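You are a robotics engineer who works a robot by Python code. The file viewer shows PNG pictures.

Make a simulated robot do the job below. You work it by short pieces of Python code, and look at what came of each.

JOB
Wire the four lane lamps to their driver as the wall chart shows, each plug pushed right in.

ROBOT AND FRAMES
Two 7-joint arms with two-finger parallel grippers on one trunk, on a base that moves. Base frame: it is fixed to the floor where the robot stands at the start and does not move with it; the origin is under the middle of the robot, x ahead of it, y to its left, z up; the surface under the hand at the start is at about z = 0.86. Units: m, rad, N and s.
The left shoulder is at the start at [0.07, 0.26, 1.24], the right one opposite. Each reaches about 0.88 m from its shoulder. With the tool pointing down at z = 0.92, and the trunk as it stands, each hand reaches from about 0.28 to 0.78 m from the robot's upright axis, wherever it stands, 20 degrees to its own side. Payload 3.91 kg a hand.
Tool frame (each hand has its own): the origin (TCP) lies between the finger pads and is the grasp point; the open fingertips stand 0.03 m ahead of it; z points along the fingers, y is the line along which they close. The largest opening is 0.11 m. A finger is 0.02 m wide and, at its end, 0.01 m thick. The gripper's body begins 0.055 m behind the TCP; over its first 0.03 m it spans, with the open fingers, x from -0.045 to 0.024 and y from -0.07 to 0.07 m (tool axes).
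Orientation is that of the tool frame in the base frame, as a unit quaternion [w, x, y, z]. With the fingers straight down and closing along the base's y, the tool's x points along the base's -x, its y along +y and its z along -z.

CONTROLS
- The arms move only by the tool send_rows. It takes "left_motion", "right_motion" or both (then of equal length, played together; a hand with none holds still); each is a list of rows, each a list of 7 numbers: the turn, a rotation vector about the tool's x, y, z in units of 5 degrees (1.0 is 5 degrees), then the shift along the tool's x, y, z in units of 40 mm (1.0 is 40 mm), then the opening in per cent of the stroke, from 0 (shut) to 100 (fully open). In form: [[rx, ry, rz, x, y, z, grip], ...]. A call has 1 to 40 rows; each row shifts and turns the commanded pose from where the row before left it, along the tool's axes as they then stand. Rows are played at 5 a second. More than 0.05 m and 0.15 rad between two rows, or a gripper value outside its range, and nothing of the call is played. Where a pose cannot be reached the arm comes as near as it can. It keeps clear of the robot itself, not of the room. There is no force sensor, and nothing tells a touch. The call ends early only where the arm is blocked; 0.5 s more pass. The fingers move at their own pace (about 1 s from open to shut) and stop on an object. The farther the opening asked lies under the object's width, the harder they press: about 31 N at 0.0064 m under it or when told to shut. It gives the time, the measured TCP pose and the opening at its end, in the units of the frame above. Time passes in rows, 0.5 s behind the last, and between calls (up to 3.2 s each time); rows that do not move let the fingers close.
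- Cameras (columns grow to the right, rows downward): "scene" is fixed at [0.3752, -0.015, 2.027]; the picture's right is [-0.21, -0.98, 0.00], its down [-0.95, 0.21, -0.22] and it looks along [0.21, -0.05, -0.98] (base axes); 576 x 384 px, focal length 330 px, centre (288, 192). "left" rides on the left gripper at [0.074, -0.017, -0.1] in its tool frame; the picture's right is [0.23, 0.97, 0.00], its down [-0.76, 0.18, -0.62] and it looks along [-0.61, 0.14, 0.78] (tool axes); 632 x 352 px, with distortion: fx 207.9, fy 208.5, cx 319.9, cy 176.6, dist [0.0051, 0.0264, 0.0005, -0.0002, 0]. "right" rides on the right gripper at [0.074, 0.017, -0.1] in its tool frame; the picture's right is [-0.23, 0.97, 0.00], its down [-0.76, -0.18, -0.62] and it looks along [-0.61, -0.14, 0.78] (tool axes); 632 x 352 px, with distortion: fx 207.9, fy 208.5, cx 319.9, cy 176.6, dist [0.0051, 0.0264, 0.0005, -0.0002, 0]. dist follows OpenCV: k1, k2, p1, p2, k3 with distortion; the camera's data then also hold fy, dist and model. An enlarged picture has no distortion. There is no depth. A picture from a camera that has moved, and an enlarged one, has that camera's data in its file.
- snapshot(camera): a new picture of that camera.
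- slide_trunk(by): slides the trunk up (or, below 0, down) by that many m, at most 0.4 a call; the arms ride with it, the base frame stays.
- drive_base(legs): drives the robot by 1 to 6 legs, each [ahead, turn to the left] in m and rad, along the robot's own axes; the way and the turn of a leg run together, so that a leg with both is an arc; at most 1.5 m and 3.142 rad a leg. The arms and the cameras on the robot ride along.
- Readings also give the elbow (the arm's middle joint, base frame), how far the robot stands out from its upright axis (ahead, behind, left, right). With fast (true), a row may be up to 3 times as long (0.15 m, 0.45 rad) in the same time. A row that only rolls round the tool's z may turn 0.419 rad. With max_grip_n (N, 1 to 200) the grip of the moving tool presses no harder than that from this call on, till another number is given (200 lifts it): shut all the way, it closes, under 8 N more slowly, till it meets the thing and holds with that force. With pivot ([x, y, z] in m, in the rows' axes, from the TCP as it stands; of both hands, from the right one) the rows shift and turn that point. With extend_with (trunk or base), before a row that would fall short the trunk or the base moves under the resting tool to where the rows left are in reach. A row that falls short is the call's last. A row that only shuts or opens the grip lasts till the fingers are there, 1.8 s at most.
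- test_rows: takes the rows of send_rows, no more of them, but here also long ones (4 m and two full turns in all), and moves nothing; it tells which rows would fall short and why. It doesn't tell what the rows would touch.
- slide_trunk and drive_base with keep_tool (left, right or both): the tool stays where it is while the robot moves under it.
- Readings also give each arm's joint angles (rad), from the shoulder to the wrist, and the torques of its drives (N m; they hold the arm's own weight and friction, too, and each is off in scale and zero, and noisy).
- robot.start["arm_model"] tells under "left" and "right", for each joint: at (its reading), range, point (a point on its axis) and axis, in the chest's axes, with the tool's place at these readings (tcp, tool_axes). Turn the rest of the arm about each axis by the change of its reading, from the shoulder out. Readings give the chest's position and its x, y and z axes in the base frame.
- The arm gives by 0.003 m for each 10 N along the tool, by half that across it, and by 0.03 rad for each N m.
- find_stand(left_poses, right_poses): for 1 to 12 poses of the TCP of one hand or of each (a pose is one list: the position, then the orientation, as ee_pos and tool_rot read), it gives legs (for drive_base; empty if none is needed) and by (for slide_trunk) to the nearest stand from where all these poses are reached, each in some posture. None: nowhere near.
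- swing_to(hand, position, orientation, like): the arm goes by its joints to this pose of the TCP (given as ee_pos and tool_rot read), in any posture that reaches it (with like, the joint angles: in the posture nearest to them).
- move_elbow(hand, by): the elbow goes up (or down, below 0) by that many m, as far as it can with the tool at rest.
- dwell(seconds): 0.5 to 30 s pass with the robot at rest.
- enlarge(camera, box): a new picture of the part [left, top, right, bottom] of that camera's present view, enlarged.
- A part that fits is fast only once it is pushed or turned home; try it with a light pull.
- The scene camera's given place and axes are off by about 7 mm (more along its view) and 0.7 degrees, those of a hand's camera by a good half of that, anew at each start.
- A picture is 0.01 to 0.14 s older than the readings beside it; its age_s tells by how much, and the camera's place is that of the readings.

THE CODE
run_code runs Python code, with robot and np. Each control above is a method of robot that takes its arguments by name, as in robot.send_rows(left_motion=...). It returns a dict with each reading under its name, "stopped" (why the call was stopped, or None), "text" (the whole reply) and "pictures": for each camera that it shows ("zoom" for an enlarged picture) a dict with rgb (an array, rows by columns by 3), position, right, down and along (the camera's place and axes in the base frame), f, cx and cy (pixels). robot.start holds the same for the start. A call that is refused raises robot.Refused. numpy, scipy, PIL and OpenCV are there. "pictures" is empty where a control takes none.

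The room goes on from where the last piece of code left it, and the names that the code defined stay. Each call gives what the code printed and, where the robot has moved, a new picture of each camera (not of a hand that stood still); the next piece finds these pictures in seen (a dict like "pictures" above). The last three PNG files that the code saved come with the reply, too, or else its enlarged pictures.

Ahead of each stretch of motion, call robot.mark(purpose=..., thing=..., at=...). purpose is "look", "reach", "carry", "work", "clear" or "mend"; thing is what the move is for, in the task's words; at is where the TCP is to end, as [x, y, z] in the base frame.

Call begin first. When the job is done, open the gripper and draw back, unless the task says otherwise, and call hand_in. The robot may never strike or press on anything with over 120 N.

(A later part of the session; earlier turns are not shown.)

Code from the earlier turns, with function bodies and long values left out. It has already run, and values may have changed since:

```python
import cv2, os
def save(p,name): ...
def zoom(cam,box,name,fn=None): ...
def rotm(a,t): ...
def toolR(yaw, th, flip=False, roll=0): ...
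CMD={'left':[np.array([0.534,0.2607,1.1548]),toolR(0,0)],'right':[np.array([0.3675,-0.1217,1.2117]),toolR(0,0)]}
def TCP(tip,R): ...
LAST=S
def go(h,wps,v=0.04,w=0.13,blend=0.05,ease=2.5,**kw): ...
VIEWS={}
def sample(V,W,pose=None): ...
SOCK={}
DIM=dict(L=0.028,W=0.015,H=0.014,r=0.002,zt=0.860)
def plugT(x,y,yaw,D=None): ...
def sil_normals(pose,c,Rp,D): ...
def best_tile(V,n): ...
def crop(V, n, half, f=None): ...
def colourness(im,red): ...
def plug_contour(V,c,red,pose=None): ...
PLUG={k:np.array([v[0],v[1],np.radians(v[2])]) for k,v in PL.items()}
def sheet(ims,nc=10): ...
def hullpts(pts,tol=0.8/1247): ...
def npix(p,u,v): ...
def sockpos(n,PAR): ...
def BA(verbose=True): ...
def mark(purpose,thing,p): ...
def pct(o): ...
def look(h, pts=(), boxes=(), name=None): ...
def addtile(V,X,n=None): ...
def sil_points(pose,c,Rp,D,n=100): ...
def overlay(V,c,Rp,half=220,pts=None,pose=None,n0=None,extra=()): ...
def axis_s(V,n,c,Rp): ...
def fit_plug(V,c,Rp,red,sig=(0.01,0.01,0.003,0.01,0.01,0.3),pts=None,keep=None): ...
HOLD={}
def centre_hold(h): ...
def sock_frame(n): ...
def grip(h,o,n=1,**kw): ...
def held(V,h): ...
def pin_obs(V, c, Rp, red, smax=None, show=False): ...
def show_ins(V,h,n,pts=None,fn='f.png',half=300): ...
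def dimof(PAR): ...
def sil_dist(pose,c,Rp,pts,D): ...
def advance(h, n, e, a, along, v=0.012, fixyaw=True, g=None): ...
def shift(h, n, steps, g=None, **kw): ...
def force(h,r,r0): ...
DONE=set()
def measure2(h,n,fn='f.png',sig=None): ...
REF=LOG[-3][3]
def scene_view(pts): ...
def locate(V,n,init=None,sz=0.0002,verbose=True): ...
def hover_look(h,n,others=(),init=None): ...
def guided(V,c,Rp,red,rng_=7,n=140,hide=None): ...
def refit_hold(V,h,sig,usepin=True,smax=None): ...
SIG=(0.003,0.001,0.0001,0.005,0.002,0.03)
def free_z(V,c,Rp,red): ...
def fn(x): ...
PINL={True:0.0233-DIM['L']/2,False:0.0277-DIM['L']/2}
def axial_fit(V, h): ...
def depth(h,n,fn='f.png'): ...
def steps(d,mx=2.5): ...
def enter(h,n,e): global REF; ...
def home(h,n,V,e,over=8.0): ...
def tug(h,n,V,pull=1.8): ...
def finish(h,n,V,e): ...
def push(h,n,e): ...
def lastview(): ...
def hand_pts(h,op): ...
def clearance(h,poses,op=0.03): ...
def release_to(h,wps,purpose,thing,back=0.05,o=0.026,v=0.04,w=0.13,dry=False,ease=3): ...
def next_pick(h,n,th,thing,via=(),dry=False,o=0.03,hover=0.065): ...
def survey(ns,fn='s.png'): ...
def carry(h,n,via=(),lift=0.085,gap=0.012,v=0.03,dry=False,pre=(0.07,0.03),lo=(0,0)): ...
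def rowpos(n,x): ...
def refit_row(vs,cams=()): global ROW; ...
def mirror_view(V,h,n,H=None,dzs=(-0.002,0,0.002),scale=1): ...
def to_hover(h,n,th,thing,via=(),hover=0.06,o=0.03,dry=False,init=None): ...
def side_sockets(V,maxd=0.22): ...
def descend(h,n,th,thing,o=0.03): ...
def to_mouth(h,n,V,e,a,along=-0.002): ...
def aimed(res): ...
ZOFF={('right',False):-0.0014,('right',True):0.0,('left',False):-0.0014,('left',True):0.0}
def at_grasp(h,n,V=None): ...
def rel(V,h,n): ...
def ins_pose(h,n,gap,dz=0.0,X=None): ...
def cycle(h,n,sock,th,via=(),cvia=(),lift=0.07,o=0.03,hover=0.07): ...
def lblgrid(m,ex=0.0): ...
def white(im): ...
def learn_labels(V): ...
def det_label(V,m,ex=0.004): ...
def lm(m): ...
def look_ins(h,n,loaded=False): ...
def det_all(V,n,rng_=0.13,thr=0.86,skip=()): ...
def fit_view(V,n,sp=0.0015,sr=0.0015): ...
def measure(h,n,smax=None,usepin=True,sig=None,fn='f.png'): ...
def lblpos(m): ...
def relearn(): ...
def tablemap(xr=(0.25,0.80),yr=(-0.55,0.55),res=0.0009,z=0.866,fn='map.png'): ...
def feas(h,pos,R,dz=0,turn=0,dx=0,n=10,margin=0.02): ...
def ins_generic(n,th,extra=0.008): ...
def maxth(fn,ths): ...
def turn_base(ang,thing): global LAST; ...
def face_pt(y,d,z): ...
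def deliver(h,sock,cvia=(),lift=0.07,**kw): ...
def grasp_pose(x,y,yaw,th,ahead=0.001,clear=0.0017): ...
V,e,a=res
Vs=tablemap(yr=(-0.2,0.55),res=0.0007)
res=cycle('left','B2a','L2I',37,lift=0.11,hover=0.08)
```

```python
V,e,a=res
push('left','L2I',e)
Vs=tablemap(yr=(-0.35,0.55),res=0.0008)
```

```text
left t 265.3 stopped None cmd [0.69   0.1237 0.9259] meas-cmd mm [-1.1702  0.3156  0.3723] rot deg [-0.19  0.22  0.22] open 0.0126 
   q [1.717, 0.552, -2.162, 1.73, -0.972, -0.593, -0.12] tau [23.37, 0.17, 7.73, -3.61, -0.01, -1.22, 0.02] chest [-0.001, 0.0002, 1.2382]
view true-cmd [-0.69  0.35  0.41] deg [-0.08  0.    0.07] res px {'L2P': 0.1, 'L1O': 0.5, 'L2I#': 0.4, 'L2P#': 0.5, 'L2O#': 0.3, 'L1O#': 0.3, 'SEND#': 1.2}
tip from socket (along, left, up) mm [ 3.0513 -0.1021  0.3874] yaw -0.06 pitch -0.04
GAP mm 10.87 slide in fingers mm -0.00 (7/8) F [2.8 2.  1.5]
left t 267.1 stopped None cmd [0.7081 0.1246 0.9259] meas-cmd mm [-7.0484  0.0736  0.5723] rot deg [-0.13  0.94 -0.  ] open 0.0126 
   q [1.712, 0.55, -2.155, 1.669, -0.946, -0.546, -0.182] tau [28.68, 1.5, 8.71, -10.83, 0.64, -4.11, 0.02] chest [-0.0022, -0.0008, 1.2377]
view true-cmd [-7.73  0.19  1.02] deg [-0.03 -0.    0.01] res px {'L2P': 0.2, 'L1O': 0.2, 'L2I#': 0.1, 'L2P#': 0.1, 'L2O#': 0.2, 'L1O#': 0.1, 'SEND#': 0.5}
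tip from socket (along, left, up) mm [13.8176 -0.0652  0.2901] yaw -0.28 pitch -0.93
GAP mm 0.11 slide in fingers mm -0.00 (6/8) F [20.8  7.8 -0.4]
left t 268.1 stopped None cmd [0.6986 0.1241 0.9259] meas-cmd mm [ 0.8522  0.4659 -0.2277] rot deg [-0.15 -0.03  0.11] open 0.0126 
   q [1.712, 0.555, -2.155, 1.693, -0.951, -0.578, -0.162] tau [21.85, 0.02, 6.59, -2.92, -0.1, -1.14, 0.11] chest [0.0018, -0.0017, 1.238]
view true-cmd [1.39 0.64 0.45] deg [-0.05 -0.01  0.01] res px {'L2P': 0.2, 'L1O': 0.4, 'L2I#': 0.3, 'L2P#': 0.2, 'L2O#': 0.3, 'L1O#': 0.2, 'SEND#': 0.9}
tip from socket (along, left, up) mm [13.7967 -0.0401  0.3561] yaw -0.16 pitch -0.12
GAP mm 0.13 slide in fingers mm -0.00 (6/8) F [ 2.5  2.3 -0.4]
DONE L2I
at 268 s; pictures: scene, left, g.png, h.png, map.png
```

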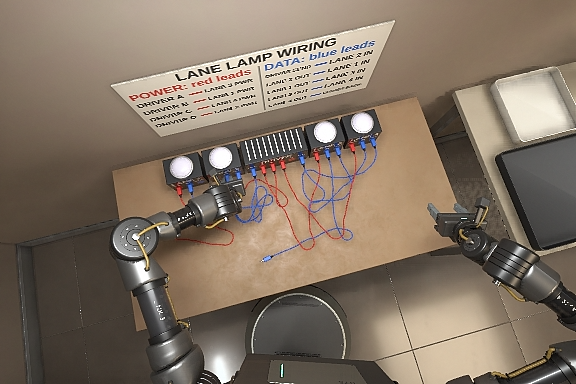

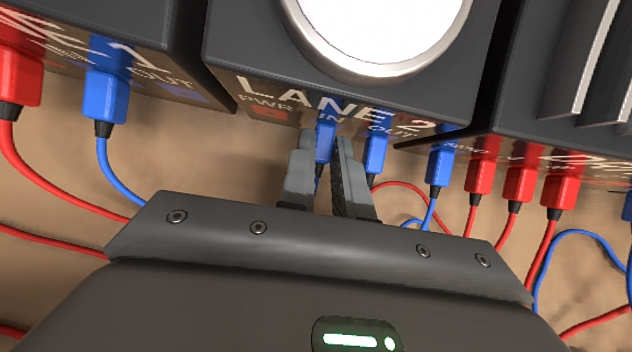

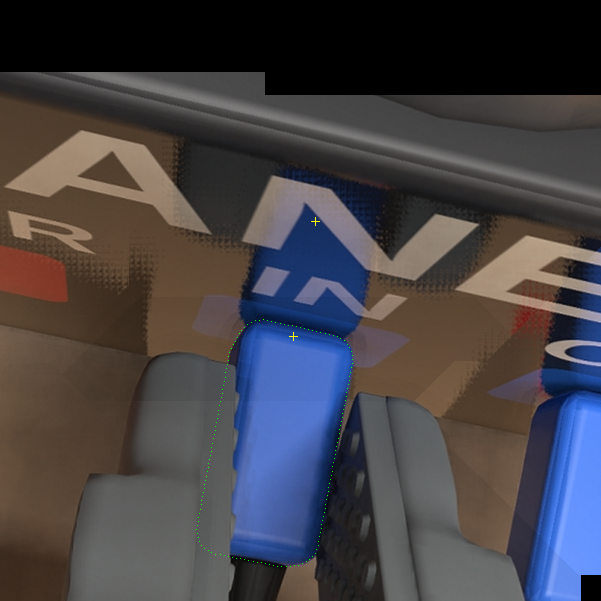

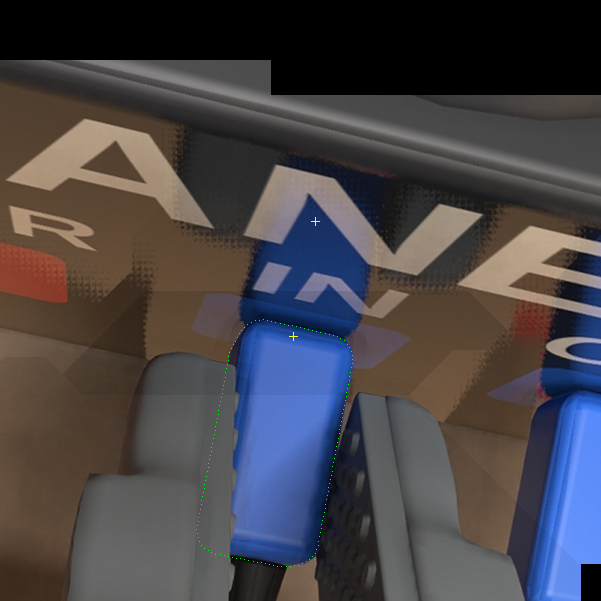

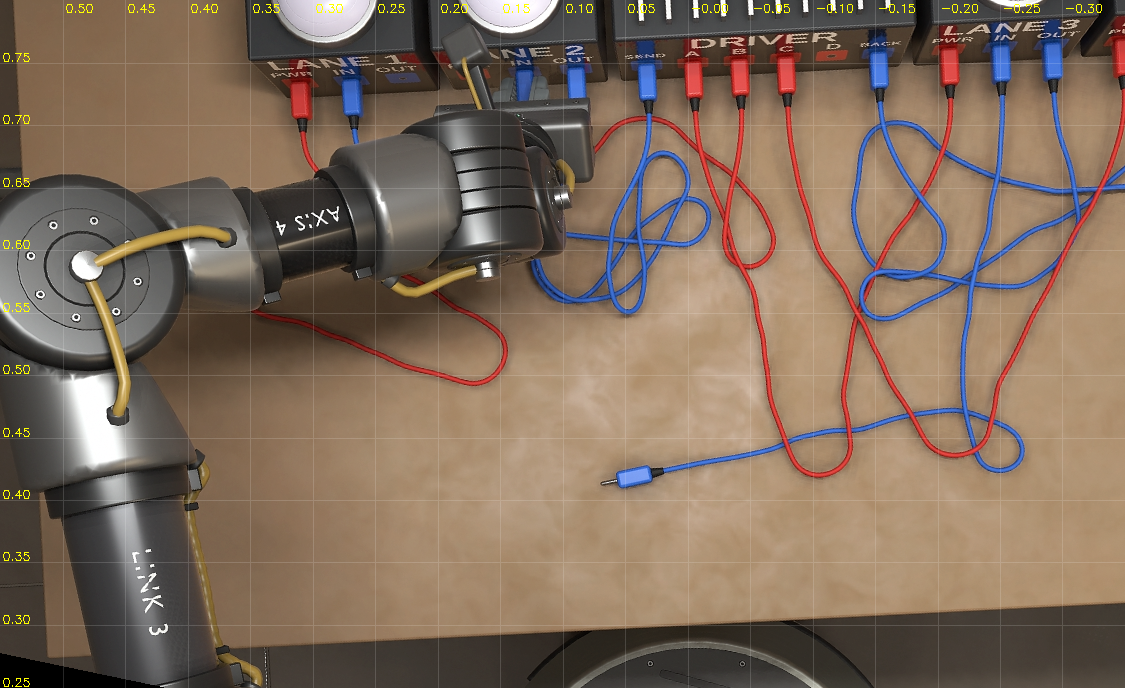

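```python
ZOFF[('left',True)]=-0.0005
V,ok=next_pick('left','R4a',37,'red lead plug for DRIVER D',hover=0.075)
if ok:
    addtile(V,plugT(*PLUG['R4b'])[0]); 
    Rv=toolR(25,37,True)
    res=deliver('left','D',cvia=[(np.array([0.55,0.03,1.02]),Rv)],lift=0.11,pre=(0.08,0.04))
```

```text
16 every row is in reach clear mm: fingers-box 28 body-box 79 body-table 48 body-plugs 73
left t 268.6 stopped None cmd [0.6986 0.1241 0.9259] meas-cmd mm [0.3522 0.9659 0.7723] rot deg [ 0.18 -0.03  0.22] open 0.0259 
   q [1.712, 0.552, -2.155, 1.693, -0.96, -0.579, -0.159] tau [21.6, -1.58, 6.53, -2.27, 0.15, -0.72, 0.13] chest [-0.0003, 0.0, 1.2392]
left t 272.2 stopped None cmd [0.5882 0.4543 0.8926] meas-cmd mm [-0.1875  2.058   1.1641] rot deg [ 0.09 -0.12  0.27] open 0.0293 
   q [1.78, 0.895, -2.47, 1.7, -1.297, -0.415, 0.85] tau [17.36, -3.72, 4.96, -2.49, -0.88, -0.4, -0.07] chest [0.0005, 0.0005, 1.2422]
R4a at [0.5926 0.4699] yaw 74.1 moved mm [-0.0647 -0.9066] dz -0.48 med px 0.34 121
size-based dz -1.08 mm, med 0.10 n 112
in tool mm [-3.3357  0.4866 29.9315] yaw off 0.6
30 every row is in reach clear mm: fingers-box 25 body-box 68 body-table 53 body-plugs 71
left t 272.7 stopped None cmd [0.5882 0.4543 0.8926] meas-cmd mm [0.0125 2.058  1.0641] rot deg [ 0.09 -0.12  0.27] open 0.0125 
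   q [1.78, 0.895, -2.47, 1.698, -1.297, -0.415, 0.85] tau [16.51, -3.68, 4.98, -2.4, -0.86, -0.33, 0.05] chest [0.0005, 0.0006, 1.2422]
left t 279.2 stopped None cmd [ 0.6938 -0.1147  0.9266] meas-cmd mm [ 0.4029 -1.7015  1.6382] rot deg [-0.08 -0.06  0.15] open 0.0125 
   q [1.642, -0.096, -2.161, 1.103, -1.058, -0.326, 0.009] tau [23.73, 0.33, 4.46, -3.25, 0.05, -0.61, 0.07] chest [-0.0002, -0.0011, 1.2423]
view true-cmd [ 0.58 -1.35  1.96] deg [-0.04 -0.01  0.  ] res px {'D': 0.0, 'D#': 0.5, 'C#': 0.2, 'BACK#': 0.1, 'B#': 0.8, 'L3P#': 1.2}
hold change mm [0.1222 0.3553 0.0092] deg [-0.03 -0.01 -0.74] med px 0.42 57 pin off 0.22 r 2.67 res -0.1 | free dz 0.39
tip from socket (along, left, up) mm [-11.4008  -1.4103   2.3237] yaw -0.66 pitch -0.06
lat 0.36 -> zoff -0.77
tip from socket (along, left, up) mm [-11.4008  -1.4635   2.0577] yaw -0.66 pitch -0.06
4 rows
left t 280.4 stopped None cmd [ 0.7032 -0.1138  0.9259] meas-cmd mm [ 2.3269 -2.1008  1.9426] rot deg [-0.12  0.08  0.29] open 0.0125 
   q [1.634, -0.103, -2.168, 1.051, -1.045, -0.305, -0.021] tau [23.55, -0.63, 4.46, -4.3, 0.18, -0.64, -0.05] chest [-0.0001, -0.0009, 1.2423]
view true-cmd [ 0.59 -1.34  1.83] deg [-0.01  0.01 -0.04] res px {'D': 0.1, 'D#': 0.5, 'C#': 0.2, 'BACK#': 0.4, 'B#': 0.9, 'L3P#': 0.8}
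hold change mm [ 0.023  -0.0028  0.0154] deg [-0.03 -0.01  0.03] med px 0.48 56 pin off 0.07 r 2.67 res 0.0 | free dz 0.53
tip from socket (along, left, up) mm [-1.9994 -0.7207  1.1926] yaw -0.13 pitch -0.13
at 280 s; pictures: scene, left, g.png, f.png, m.png
```

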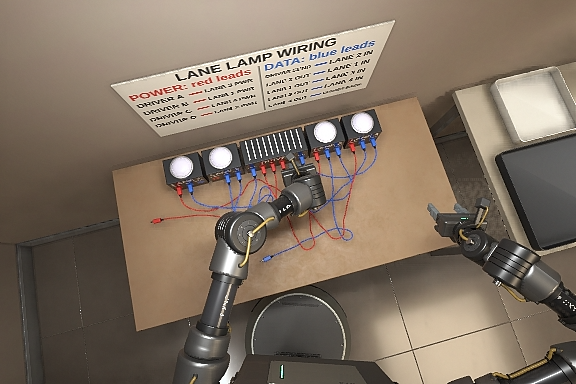

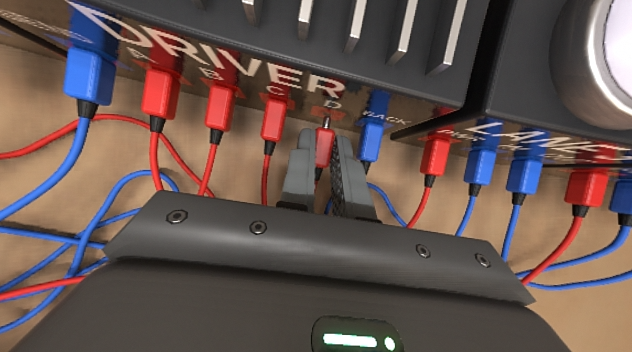

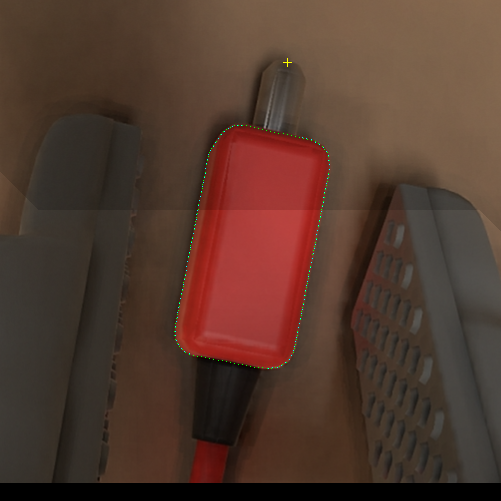

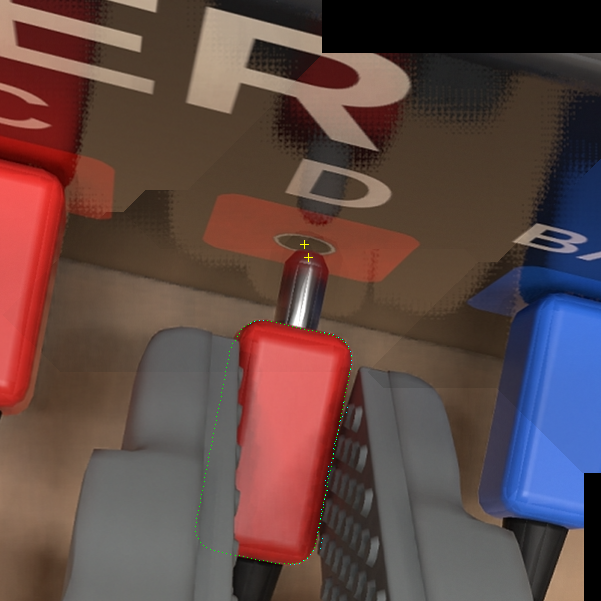

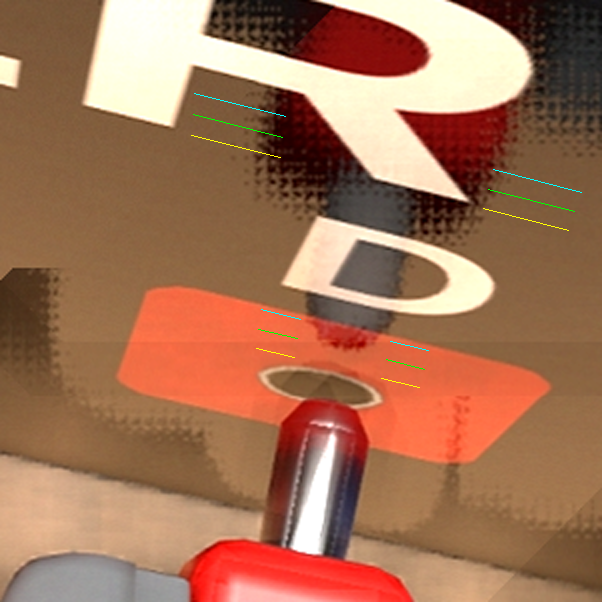

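```python
V,e,a=res
ks=list(VIEWS); gv=[k for k in ks if VIEWS[k]['cam']=='left' and VIEWS[k].get('open') and VIEWS[k]['open']>0.027 and 'cmd' in VIEWS[k] and VIEWS[k]['cmd'][0][2]<0.9]; print(gv)
ims=[]
for vn,n in [(gv[0],'R1a'),(gv[1],'R1b'),(gv[-1],'R4a')]:
    Vg=VIEWS[vn]; c,Rp,pts,inf=free_z(Vg,*plugT(*PLUG[n]),True)
    c2,R2,inf=fit_plug(Vg,c,Rp,True,sig=(0.02,0.02,0.01,0.1,0.2,0.5),pts=pts); print(n,'dz',(c2[2]-plugT(*PLUG[n])[0][2])*1e3,'roll,pitch(+down),yaw',np.degrees(inf['x'][3:]).round(1),'sd',np.degrees(inf['sd'][3:]).round(1),inf['med'])
    ss=np.arange(0.028,-0.03,-0.0001); tt=np.arange(0.012,-0.012,-0.0001); im=sample(Vg,c+ss[:,None,None]*Rp[:,0]+tt[None,:,None]*Rp[:,1])[0]; im=np.clip(im*1.5,0,255).astype(np.uint8)
    for s in(0.0233,-0.024): cv2.line(im,(0,int((0.028-s)*1e4)),(70,int((0.028-s)*1e4)),(0,255,0),1); cv2.line(im,(170,int((0.028-s)*1e4)),(240,int((0.028-s)*1e4)),(0,255,0),1)
    ims.append(im)
c,Rp=held(V,'left'); addtile(V,c-Rp[:,0]*0.02); im=sample(V,c+ss[:,None,None]*Rp[:,0]+tt[None,:,None]*Rp[:,1])[0]; im=np.clip(im*1.5,0,255).astype(np.uint8)
for s in(0.0233,-0.024): cv2.line(im,(0,int((0.028-s)*1e4)),(70,int((0.028-s)*1e4)),(0,255,0),1); cv2.line(im,(170,int((0.028-s)*1e4)),(240,int((0.028-s)*1e4)),(0,255,0),1)
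save(np.hstack(ims+[im]),'f.png')
```

```text
['L63', 'L72', 'L78', 'L84', 'L90', 'L96', 'L102']
R1a dz -0.2126772668629151 roll,pitch(+down),yaw [-0.1  0.4 -0. ] sd [0.4 0.9 0.2] 0.07707244195864327
R1b dz -0.45040438838284125 roll,pitch(+down),yaw [-0.   0.4 -0. ] sd [0.4 0.9 0.2] 0.09405547188944292
R4a dz -1.0978894475176526 roll,pitch(+down),yaw [-0.1 -0.2  0. ] sd [0.5 0.9 0.2] 0.10675182043113957
at 280 s; pictures: f.png
```

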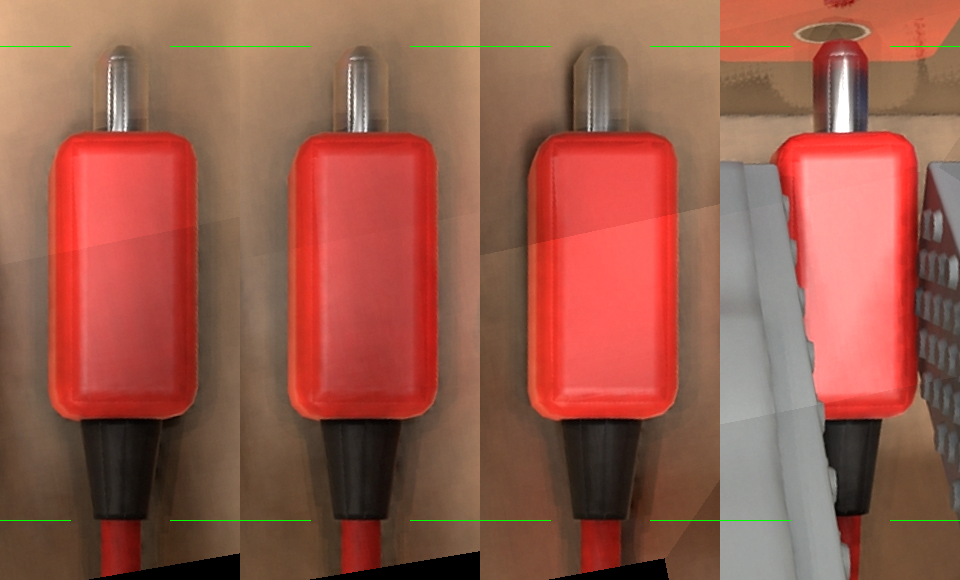

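```python
H=HOLD['left']; H['R']=H['R']@rotm([0,1,0],np.radians(-3.2))
cH,RH,pts=refit_hold(V,'left',SIG); H.update(c=cH,R=RH); e,a=rel(V,'left','D')
Xs,Rs=sock_frame('D'); p,R=CMD['left']; tl=H['c']+H['R'][:,0]*(DIM['L']/2+PINL[True]); tip=p+R@tl
R2=rotm(Rs[:,1],a[2]*0.9)@R; p2=tip+Rs@np.array([0,-e[1],-e[2]])-R2@tl
go('left',[(p2,R2,None)],v=0.002,w=0.025,ease=1.5)
V,e,a=measure('left','D'); addtile(V,SOCK['D']+[0,0,0.012]); save(mirror_view(V,'left','D'),'m.png')
```

```text
hold change mm [ 0.1488  0.0215 -0.0101] deg [-0.03 -0.    0.38] med px 0.33 55 pin off 0.12 r 2.67 res 0.3 | free dz -0.25
tip from socket (along, left, up) mm [-1.8838 -0.5388  2.4905] yaw 0.26 pitch 3.07
4 rows
left t 281.5 stopped None cmd [ 0.7044 -0.1132  0.9252] meas-cmd mm [ 0.4288 -0.1024  0.483 ] rot deg [ 0.21 -0.28  0.25] open 0.0125 
   q [1.63, -0.099, -2.159, 1.021, -1.047, -0.255, -0.054] tau [24.05, 0.37, 4.52, -4.48, 0.05, -0.36, 0.0] chest [0.0, -0.0008, 1.2423]
view true-cmd [0.55 0.21 0.7 ] deg [-0.04  0.    0.02] res px {'D': 0.8, 'D#': 1.7, 'BACK#': 1.0, 'B#': 1.2, 'L3P#': 0.4}
hold change mm [-0.0429 -0.0232 -0.0062] deg [-0.03 -0.   -0.05] med px 0.49 56 pin off 0.07 r 2.67 res 0.3 | free dz -0.16
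tip from socket (along, left, up) mm [-1.7371  1.5493 -0.9159] yaw 0.12 pitch 0.64
at 282 s; pictures: scene, f.png, m.png
```

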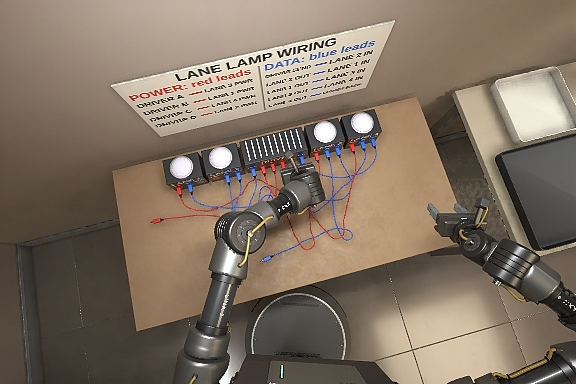

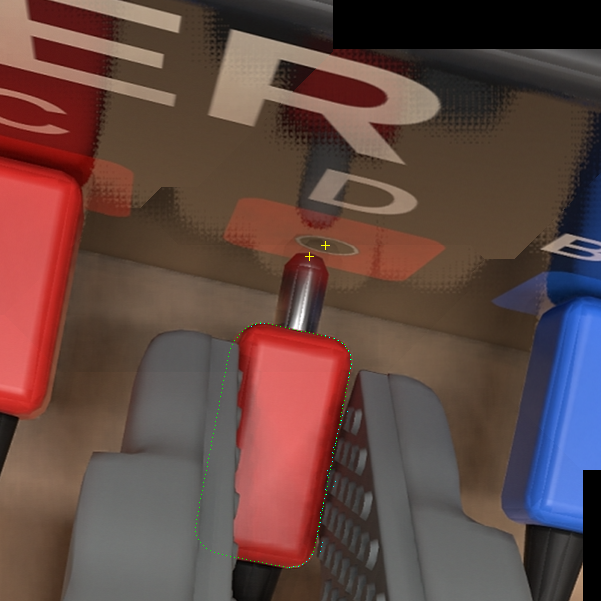

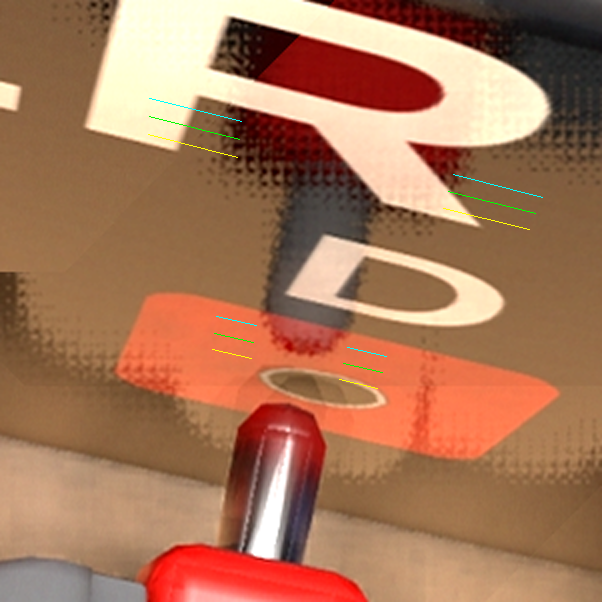

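```python
push('left','D',np.array([e[0],0.0015,-0.0006]))
Vs=tablemap(yr=(-0.35,0.55),res=0.0008)
```

```text
left t 282.9 stopped None cmd [ 0.7098 -0.1144  0.9258] meas-cmd mm [-0.0789 -1.6806 -0.517 ] rot deg [0.13 0.08 0.11] open 0.0125 
   q [1.627, -0.108, -2.162, 0.984, -1.04, -0.232, -0.077] tau [26.65, 0.9, 3.78, -6.0, 0.27, -1.44, 0.04] chest [-0.0004, -0.001, 1.2422]
view true-cmd [-0.93 -0.05  0.33] deg [-0.02 -0.    0.02] res px {'D#': 0.3, 'BACK#': 0.1, 'B#': 0.3, 'L3P#': 0.9}
tip from socket (along, left, up) mm [ 1.9808 -0.146  -0.8789] yaw 0.08 pitch 0.35
GAP mm 7.55 slide in fingers mm -0.00 (6/9) F [4.2 0.9 1.9]
left t 284.3 stopped None cmd [ 0.7244 -0.1137  0.9258] meas-cmd mm [-8.777 -1.237  1.183] rot deg [0.24 1.03 0.03] open 0.0125 
   q [1.614, -0.119, -2.168, 0.913, -1.028, -0.185, -0.131] tau [30.6, 5.24, 2.62, -9.67, 1.36, -3.81, 0.09] chest [-0.002, -0.0003, 1.2426]
[('D#', 0.44), ('C#', 0.77), ('BACK#', 0.9), ('B#', 0.93), ('L3P#', 0.94)]
view true-cmd [-7.99 -0.46  1.18] deg [-0.   -0.   -0.03] res px {'BACK#': 0.3, 'B#': 0.6, 'L3P#': 0.5}
tip from socket (along, left, up) mm [ 9.1126 -0.1542 -0.6002] yaw -0.01 pitch -0.54
GAP mm 0.41 slide in fingers mm -0.00 (6/9) F [17.4  3.1  1.3]
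NOT HOME
at 284 s; pictures: scene, left, f.png, g.png, map.png
```

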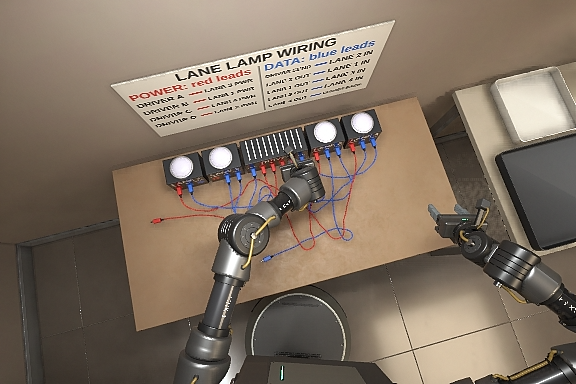

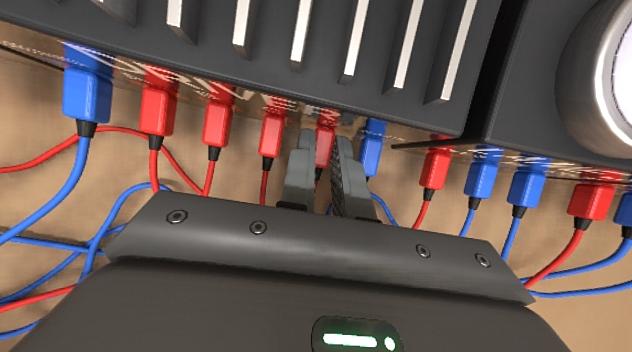

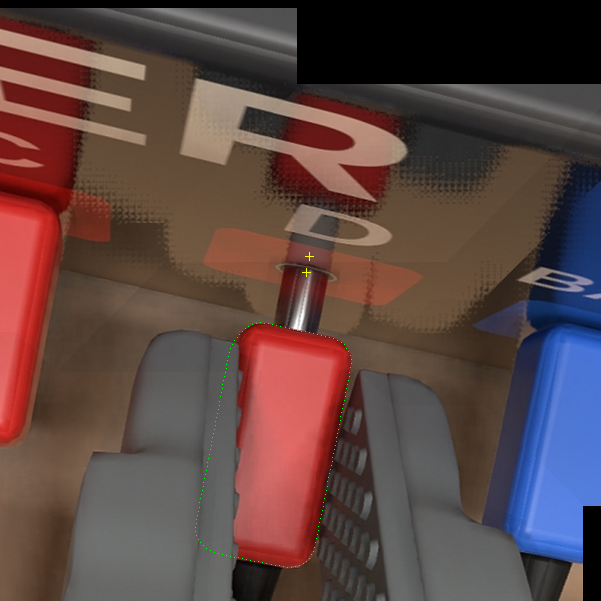

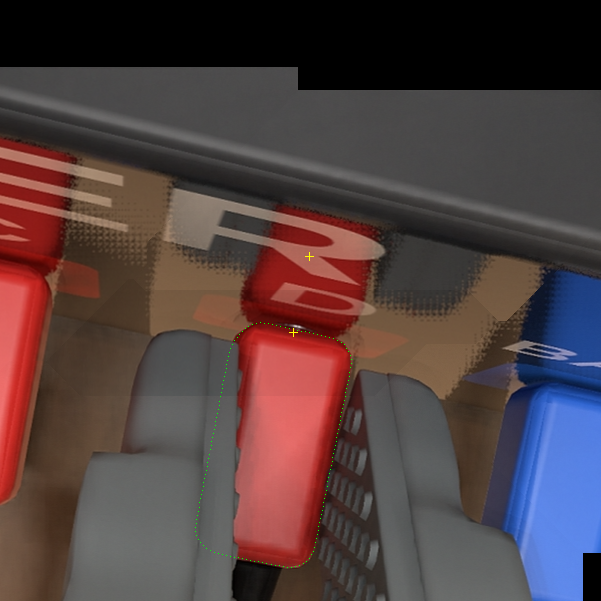

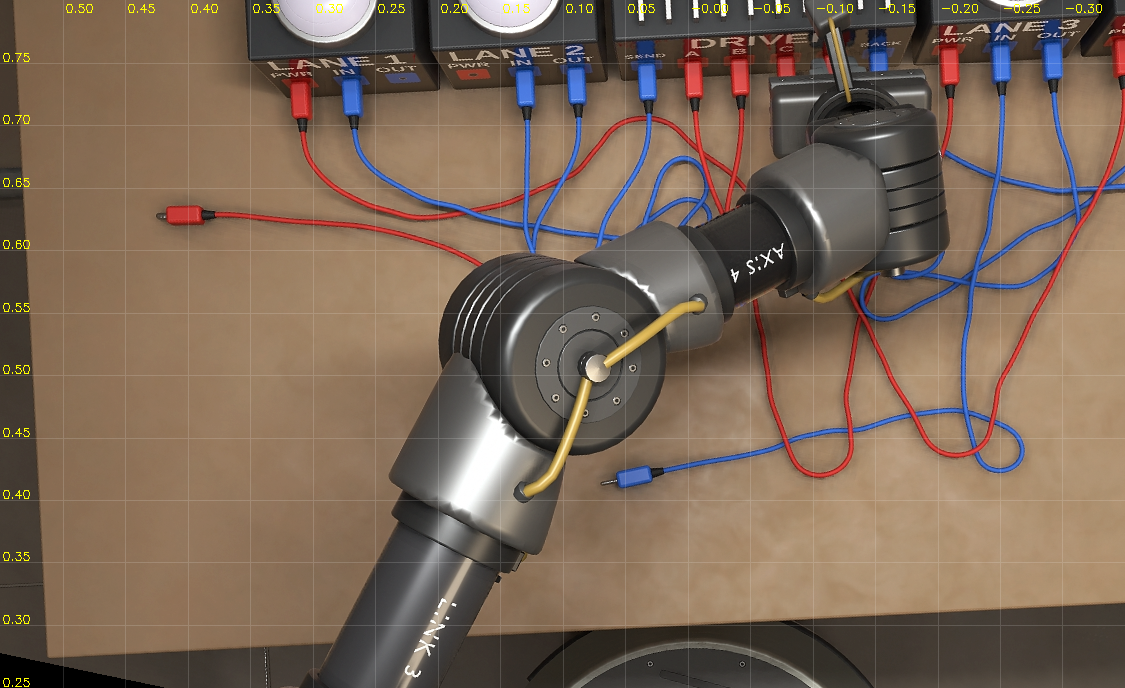

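```python
shift('left','D',steps(3.0,2.0))
V,e,gap,sl=depth('left','D')
z=zoom('left',[275,98,381,157],'a')
```

```text
left t 285.3 stopped None cmd [ 0.7274 -0.1135  0.9258] meas-cmd mm [-11.473   -1.4923   1.483 ] rot deg [0.45 1.54 0.1 ] open 0.0125 
   q [1.606, -0.117, -2.131, 0.888, -1.049, -0.192, -0.166] tau [33.22, 5.85, 1.74, -12.44, 2.52, -4.97, 0.08] chest [-0.0032, -0.0005, 1.239]
[('D#', 0.44), ('C#', 0.8), ('BACK#', 0.89), ('B#', 0.93), ('L3P#', 0.94)]
view true-cmd [-10.68  -0.71   1.51] deg [-0.01 -0.   -0.02] res px {'BACK#': 0.5, 'B#': 0.5, 'L3P#': 0.7}
tip from socket (along, left, up) mm [ 9.1531 -0.1617 -0.6282] yaw 0.01 pitch -1.09
GAP mm 0.37 slide in fingers mm 0.05 (6/9) F [25.8  3.3  0.8]
at 285 s; pictures: scene, f.png, a.png
```

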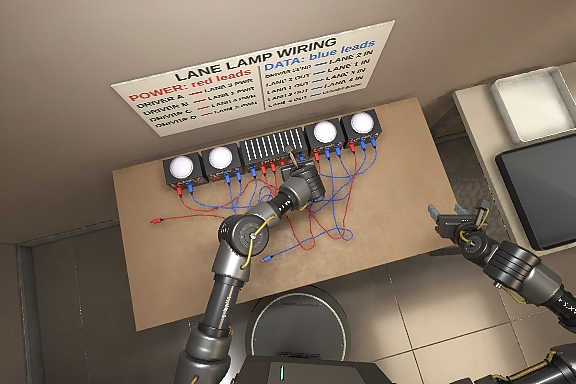

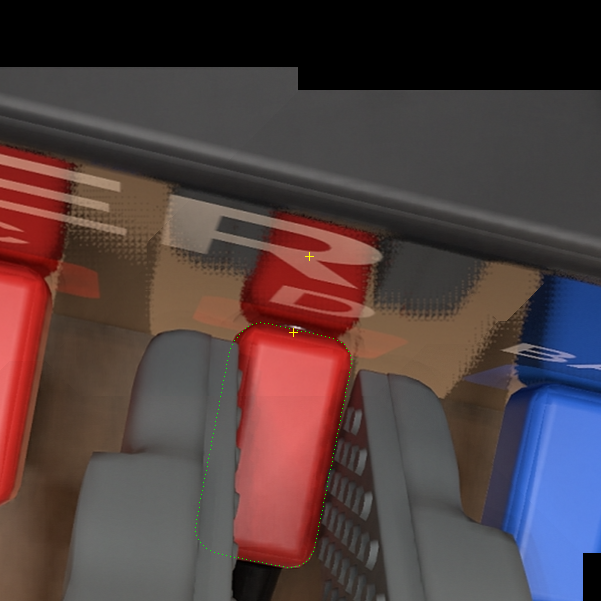

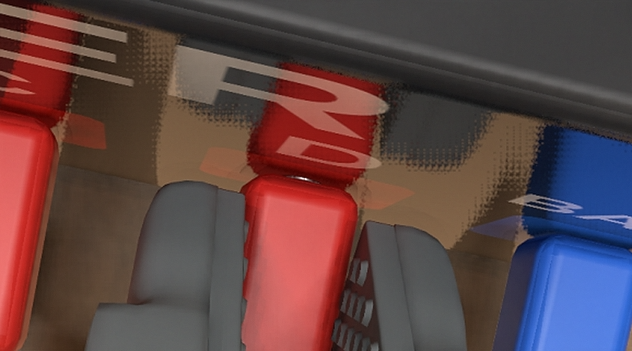

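```python
H=HOLD['left']; Xs,Rs=sock_frame('D'); p,R=CMD['left']; tl=H['c']+H['R'][:,0]*(DIM['L']/2); piv=p+R@tl
R2=rotm(Rs[:,1],np.radians(3.3))@R; p2=piv-Rs[:,0]*0.003-R2@tl
go('left',[(p2,R2,None)],v=0.002,w=0.02,ease=1.5)
V=look_ins('left','D',True); det_all(V,'D',skip=['D']); print(V['so'].keys())
if len(V['so'])>=2: fit_view(V,'D')
e,a=rel(V,'left','D'); print('gap',(PINL[True]-e[0])*1e3,force('left',LAST,REF),axial_fit(V,'left')); show_ins(V,'left','D')
z=zoom('left',[275,98,381,157],'a'); zoom('scene',[260,130,324,173],'b')
```

```text
5 rows
left t 286.7 stopped None cmd [ 0.7259 -0.1136  0.9274] meas-cmd mm [-7.3452 -1.3183  1.2043] rot deg [ 0.21  1.07 -0.01] open 0.0125 
   q [1.607, -0.119, -2.121, 0.845, -1.058, -0.127, -0.204] tau [30.39, 5.05, 2.31, -10.75, 1.68, -3.87, 0.11] chest [-0.003, -0.0001, 1.24]
[('D#', 0.18), ('C#', 0.71), ('BACK#', 0.81), ('B#', 0.89), ('L3P#', 0.87)]
dict_keys(['B#'])
tip from socket (along, left, up) mm [ 9.663  -1.0453 -1.1002] yaw -0.07 pitch -3.84
gap -0.13688143412479703 [18.7014  3.7528  0.5698] (np.float64(-3.469446951953614e-18), np.float64(6.729897676573226), 9)
at 287 s; pictures: scene, f.png, a.png, b.png
```

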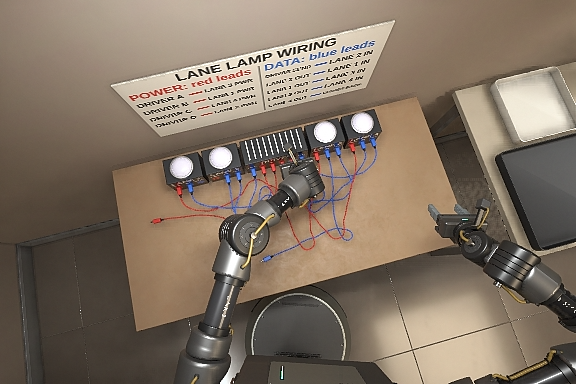

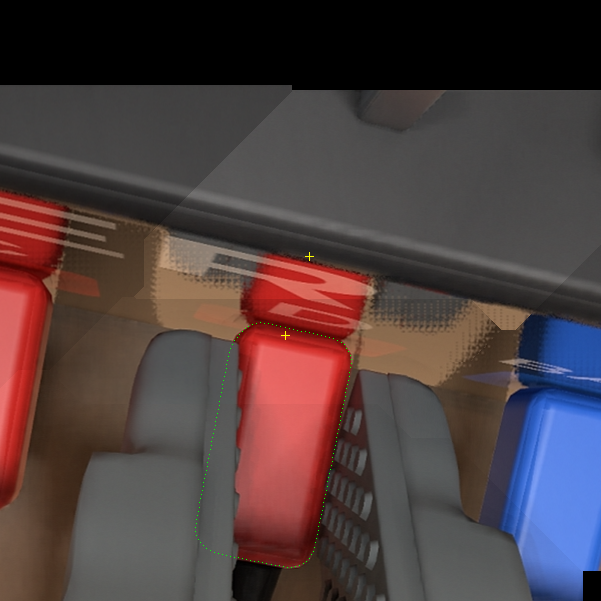

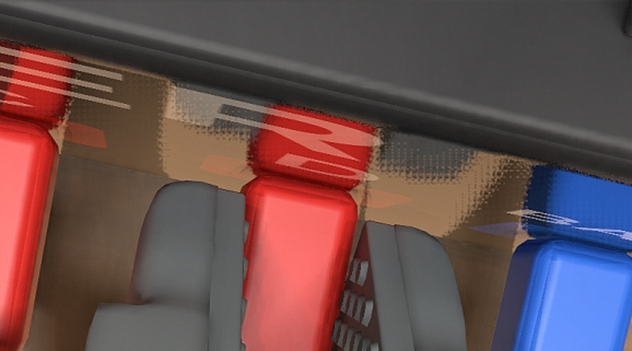

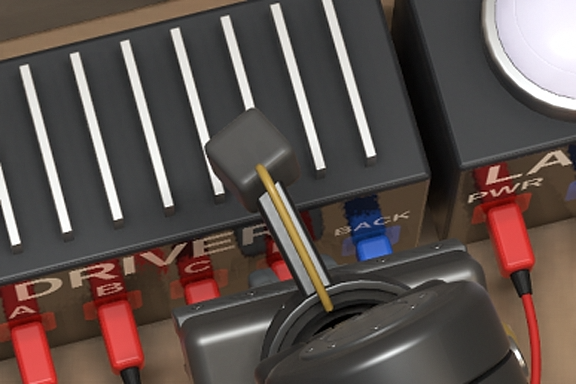

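```python
shift('left','D',steps(-9.4,4.0))
V=look_ins('left','D',True); det_all(V,'D',skip=['D'])
if len(V['so'])>=2: fit_view(V,'D')
e,a=rel(V,'left','D'); print('gap',(PINL[True]-e[0])*1e3,force('left',LAST,REF),axial_fit(V,'left'))
z=zoom('left',[275,98,381,157],'a')
Vs=scene_view([plugT(0.628,0.403,0)[0]]); r_=locate(Vs,'R4b',init=(0.628,0.403,90)); save(overlay(Vs,r_[0],r_[1],150,r_[2]),'s.png')
```

```text
left t 288.6 stopped None cmd [ 0.7166 -0.1141  0.9274] meas-cmd mm [1.0422 0.6681 1.2043] rot deg [-0.04 -0.24  0.15] open 0.0125 
   q [1.614, -0.105, -2.112, 0.902, -1.061, -0.18, -0.164] tau [23.34, -0.97, 4.98, -3.21, -0.12, 0.3, 0.11] chest [0.0006, -0.0006, 1.2393]
[('D#', 0.36), ('C#', 0.76), ('BACK#', 0.87), ('B#', 0.93), ('L3P#', 0.93)]
view true-cmd [0.95 0.11 0.83] deg [-0.    0.    0.01] res px {'B#': 0.1, 'L3P#': 0.2}
tip from socket (along, left, up) mm [ 9.2502 -0.0739 -0.687 ] yaw 0.13 pitch -2.57
gap 0.27591219469741585 [-3.7397 -1.1295  0.5505] (np.float64(-3.469446951953614e-18), np.float64(5.8743063454480335), 9)
R4b at [0.6278 0.4014] yaw 91.2 moved mm [ -4.5854 -45.7358] dz -0.00 med px 0.15 125
at 289 s; pictures: scene, right, a.png, s.png
```

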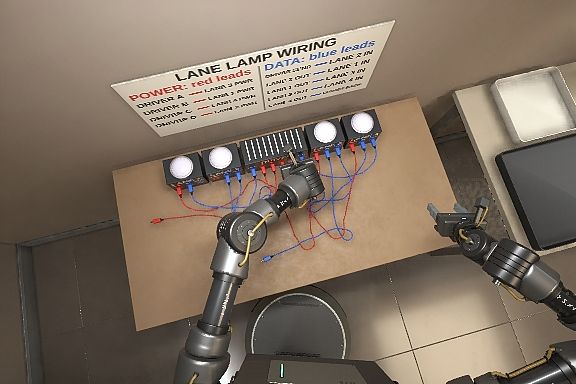

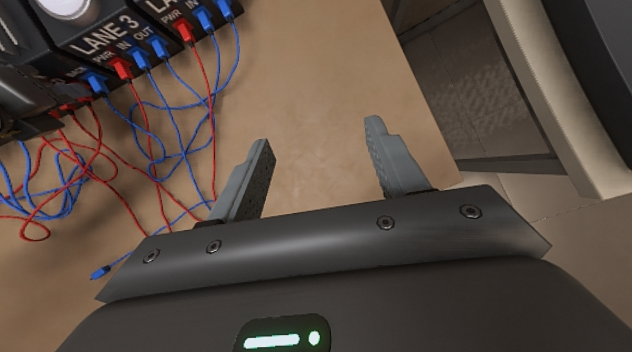

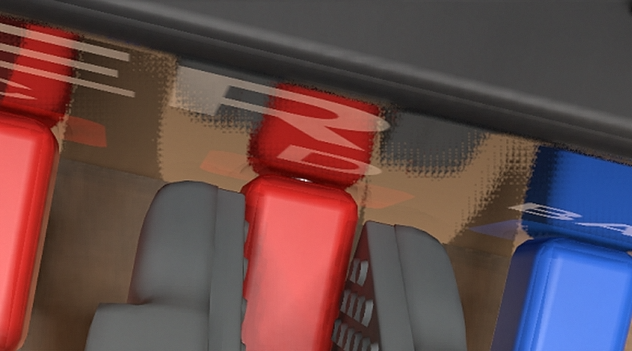

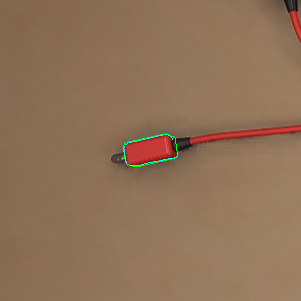

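```python
DONE.add('D')
V,ok=next_pick('left','R4b',37,'red lead plug for LANE 2 PWR',via=[(np.array([0.60,0.15,1.02]),toolR(45,36,True))],hover=0.08)
if ok: res=deliver('left','L2P',lift=0.1,lo=(-0.02,0))
```

```text
20 every row is in reach clear mm: fingers-box 23 body-box 30 body-table 48 body-plugs 10
left t 290.2 stopped None cmd [ 0.7166 -0.1141  0.9274] meas-cmd mm [0.7422 0.1681 1.1043] rot deg [-0.04 -0.24  0.15] open 0.0256 
   q [1.614, -0.105, -2.114, 0.901, -1.061, -0.176, -0.166] tau [25.61, -1.04, 4.4, -4.74, 0.15, -0.35, 0.01] chest [0.0014, -0.0004, 1.2396]
left t 294.7 stopped None cmd [0.6282 0.3843 0.8926] meas-cmd mm [-0.2537 -1.3369  0.7641] rot deg [ 0.2  -0.03  0.18] open 0.0299 
   q [1.731, 0.571, -2.529, 1.401, -1.312, -0.024, 1.093] tau [21.08, -1.94, 2.98, -3.17, -1.06, -0.25, -0.01] chest [0.0015, -0.0004, 1.2398]
R4b at [0.6264 0.4028] yaw 91.2 moved mm [-1.4407  1.3725] dz -0.70 med px 0.59 118
size-based dz -1.88 mm, med 0.11 n 113
in tool mm [-0.6726 -1.2777 32.4744] yaw off -0.2
24 every row is in reach clear mm: fingers-box 28 body-box 31 body-table 52 body-plugs 12
left t 295.5 stopped None cmd [0.6282 0.3843 0.8926] meas-cmd mm [-0.2537 -1.1369  0.6641] rot deg [ 0.2  -0.03  0.18] open 0.0131 
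   q [1.731, 0.571, -2.529, 1.401, -1.311, -0.024, 1.093] tau [20.44, -2.78, 3.64, -3.86, -1.11, -0.16, 0.03] chest [0.0014, -0.0002, 1.2399]
left t 300.6 stopped None cmd [0.6757 0.1637 0.927 ] meas-cmd mm [-1.0799  1.2629  1.7397] rot deg [-0.26 -0.01  0.33] open 0.0131 
   q [1.726, 0.668, -2.171, 1.833, -0.955, -0.649, -0.157] tau [20.55, -1.16, 7.41, -1.95, 0.22, -0.5, -0.06] chest [0.0003, 0.0002, 1.2405]
view true-cmd [-1.31  1.19  1.78] deg [-0.03 -0.    0.02] res px {'L2P': 0.1, 'L1O': 0.3, 'L2P#': 0.5, 'L2I#': 0.8, 'L1O#': 0.1, 'L2O#': 0.6, 'L1I#': 0.3}
hold change mm [-0.2544  0.3323 -0.0283] deg [-0.06  0.   -0.7 ] med px 0.44 62 pin off 0.12 r 2.62 res -0.3 | free dz -0.87
tip from socket (along, left, up) mm [-13.5185   1.306    2.1206] yaw -0.40 pitch -0.04
lat 0.33 -> zoff -0.70
tip from socket (along, left, up) mm [-13.5185   1.2666   1.9236] yaw -0.40 pitch -0.04
4 rows
left t 301.7 stopped None cmd [0.6855 0.1636 0.9263] meas-cmd mm [-0.976   0.114   1.6157] rot deg [-0.19 -0.01  0.28] open 0.0131 
   q [1.719, 0.663, -2.168, 1.791, -0.935, -0.63, -0.194] tau [20.32, -2.32, 6.15, -1.88, 0.22, -0.61, 0.06] chest [0.0002, -0.0001, 1.2405]
view true-cmd [-0.73  0.52  1.71] deg [-0.06 -0.02  0.05] res px {'L2P': 0.2, 'L1O': 0.5, 'L2P#': 0.7, 'L2I#': 0.7, 'L1O#': 0.4, 'L2O#': 1.2, 'L1I#': 0.2}
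hold change mm [ 0.0074 -0.0151 -0.0273] deg [-0.09  0.01 -0.02] med px 0.44 63 pin off 0.12 r 2.67 res -0.5 | free dz -0.68
tip from socket (along, left, up) mm [-3.1794 -0.0544  1.1704] yaw -0.41 pitch -0.01
at 302 s; pictures: scene, left, g.png, f.png, m.png
```

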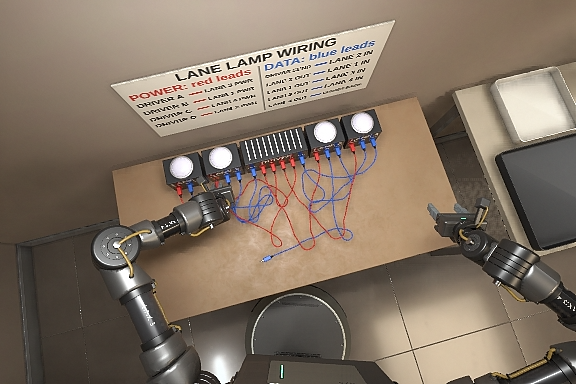

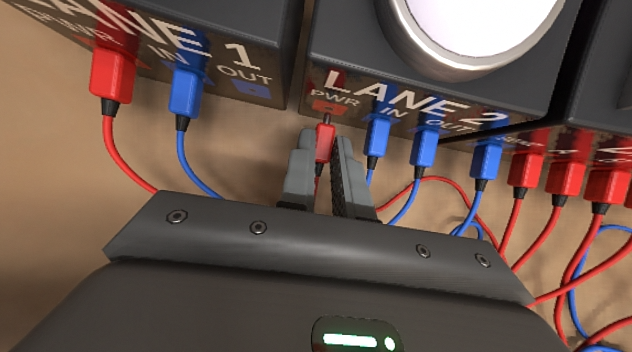

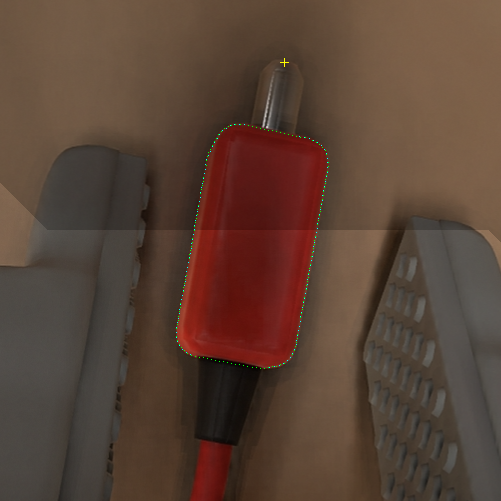

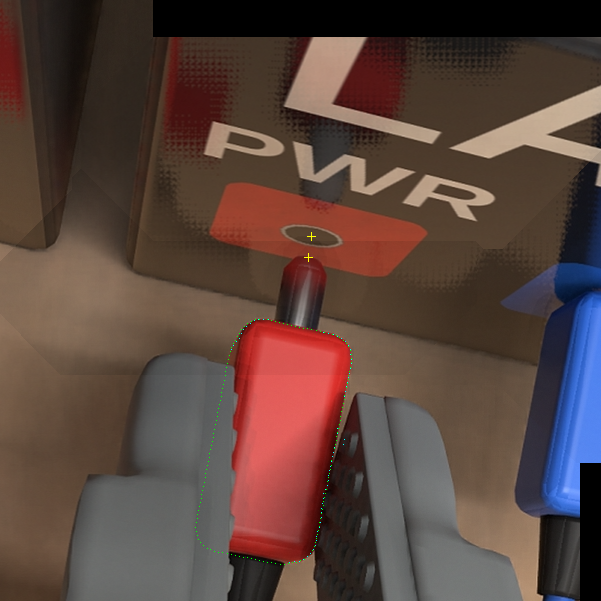

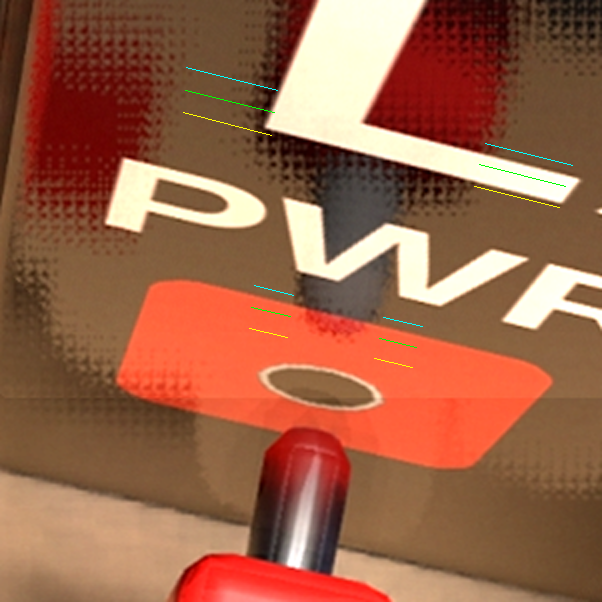

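```python
V,e,a=res; e2=e.copy(); e2[2]=0.0009
push('left','L2P',e2)
Vs=tablemap(yr=(-0.45,0.45),res=0.0008); locate(Vs,'B3b')
```

```text
left t 303.2 stopped None cmd [0.6922 0.164  0.9254] meas-cmd mm [-1.5435  0.3089  2.2157] rot deg [-0.23  0.25  0.02] open 0.0131 
   q [1.716, 0.661, -2.164, 1.763, -0.922, -0.611, -0.22] tau [21.27, -0.61, 7.21, -3.78, 0.53, -1.18, 0.03] chest [0.0008, -0.0004, 1.2405]
view true-cmd [-1.74  0.39  2.19] deg [-0.06  0.    0.03] res px {'L1O': 0.5, 'L2P#': 1.0, 'L2I#': 0.6, 'L1O#': 0.4, 'L2O#': 1.1, 'L1I#': 0.2}
tip from socket (along, left, up) mm [ 2.4604 -0.0864  0.5511] yaw -0.42 pitch -0.29
GAP mm 7.07 slide in fingers mm 0.05 (7/8) F [ 4.9  1.2 -1. ]
left t 304.6 stopped None cmd [0.7056 0.1647 0.9254] meas-cmd mm [-7.0764 -0.482   2.3157] rot deg [-0.1   0.72 -0.05] open 0.0131 
   q [1.71, 0.656, -2.159, 1.721, -0.908, -0.579, -0.255] tau [26.71, -0.46, 8.81, -8.3, 1.36, -3.21, 0.04] chest [-0.0032, -0.0007, 1.2421]
view true-cmd [-7.93  0.12  2.42] deg [-0.03 -0.    0.  ] res px {'L1O': 0.1, 'L2P#': 0.5, 'L2I#': 0.3, 'L1O#': 0.2, 'L2O#': 0.7, 'L1I#': 0.3}
tip from socket (along, left, up) mm [ 9.4115 -0.0989  0.4661] yaw -0.55 pitch -0.72
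GAP mm 0.11 slide in fingers mm 0.05 (7/8) F [16.3  4.4  0.3]
left t 305.7 stopped None cmd [0.6959 0.1642 0.9254] meas-cmd mm [ 2.2256 -0.0793  1.8157] rot deg [-0.19 -0.01  0.28] open 0.0131 
   q [1.71, 0.66, -2.157, 1.744, -0.916, -0.611, -0.232] tau [19.31, -3.2, 7.04, -0.87, 0.58, -0.27, 0.04] chest [0.0009, 0.0006, 1.2415]
view true-cmd [1.37 0.44 1.86] deg [-0.05  0.01  0.03] res px {'L1O': 0.3, 'L2P#': 0.7, 'L2I#': 0.4, 'L1O#': 0.1, 'L2O#': 0.9, 'L1I#': 0.4}
tip from socket (along, left, up) mm [ 9.4048 -0.0903  0.551 ] yaw -0.29 pitch 0.15
GAP mm 0.12 slide in fingers mm 0.05 (7/8) F [-1.  -2.3 -0.1]
DONE L2P
B3b at [0.4189 0.0428] yaw 102.1 moved mm [ 0.0249 -0.1762] dz 0.00 med px 0.07 124
at 306 s; pictures: scene, left, g.png, h.png, map.png
```

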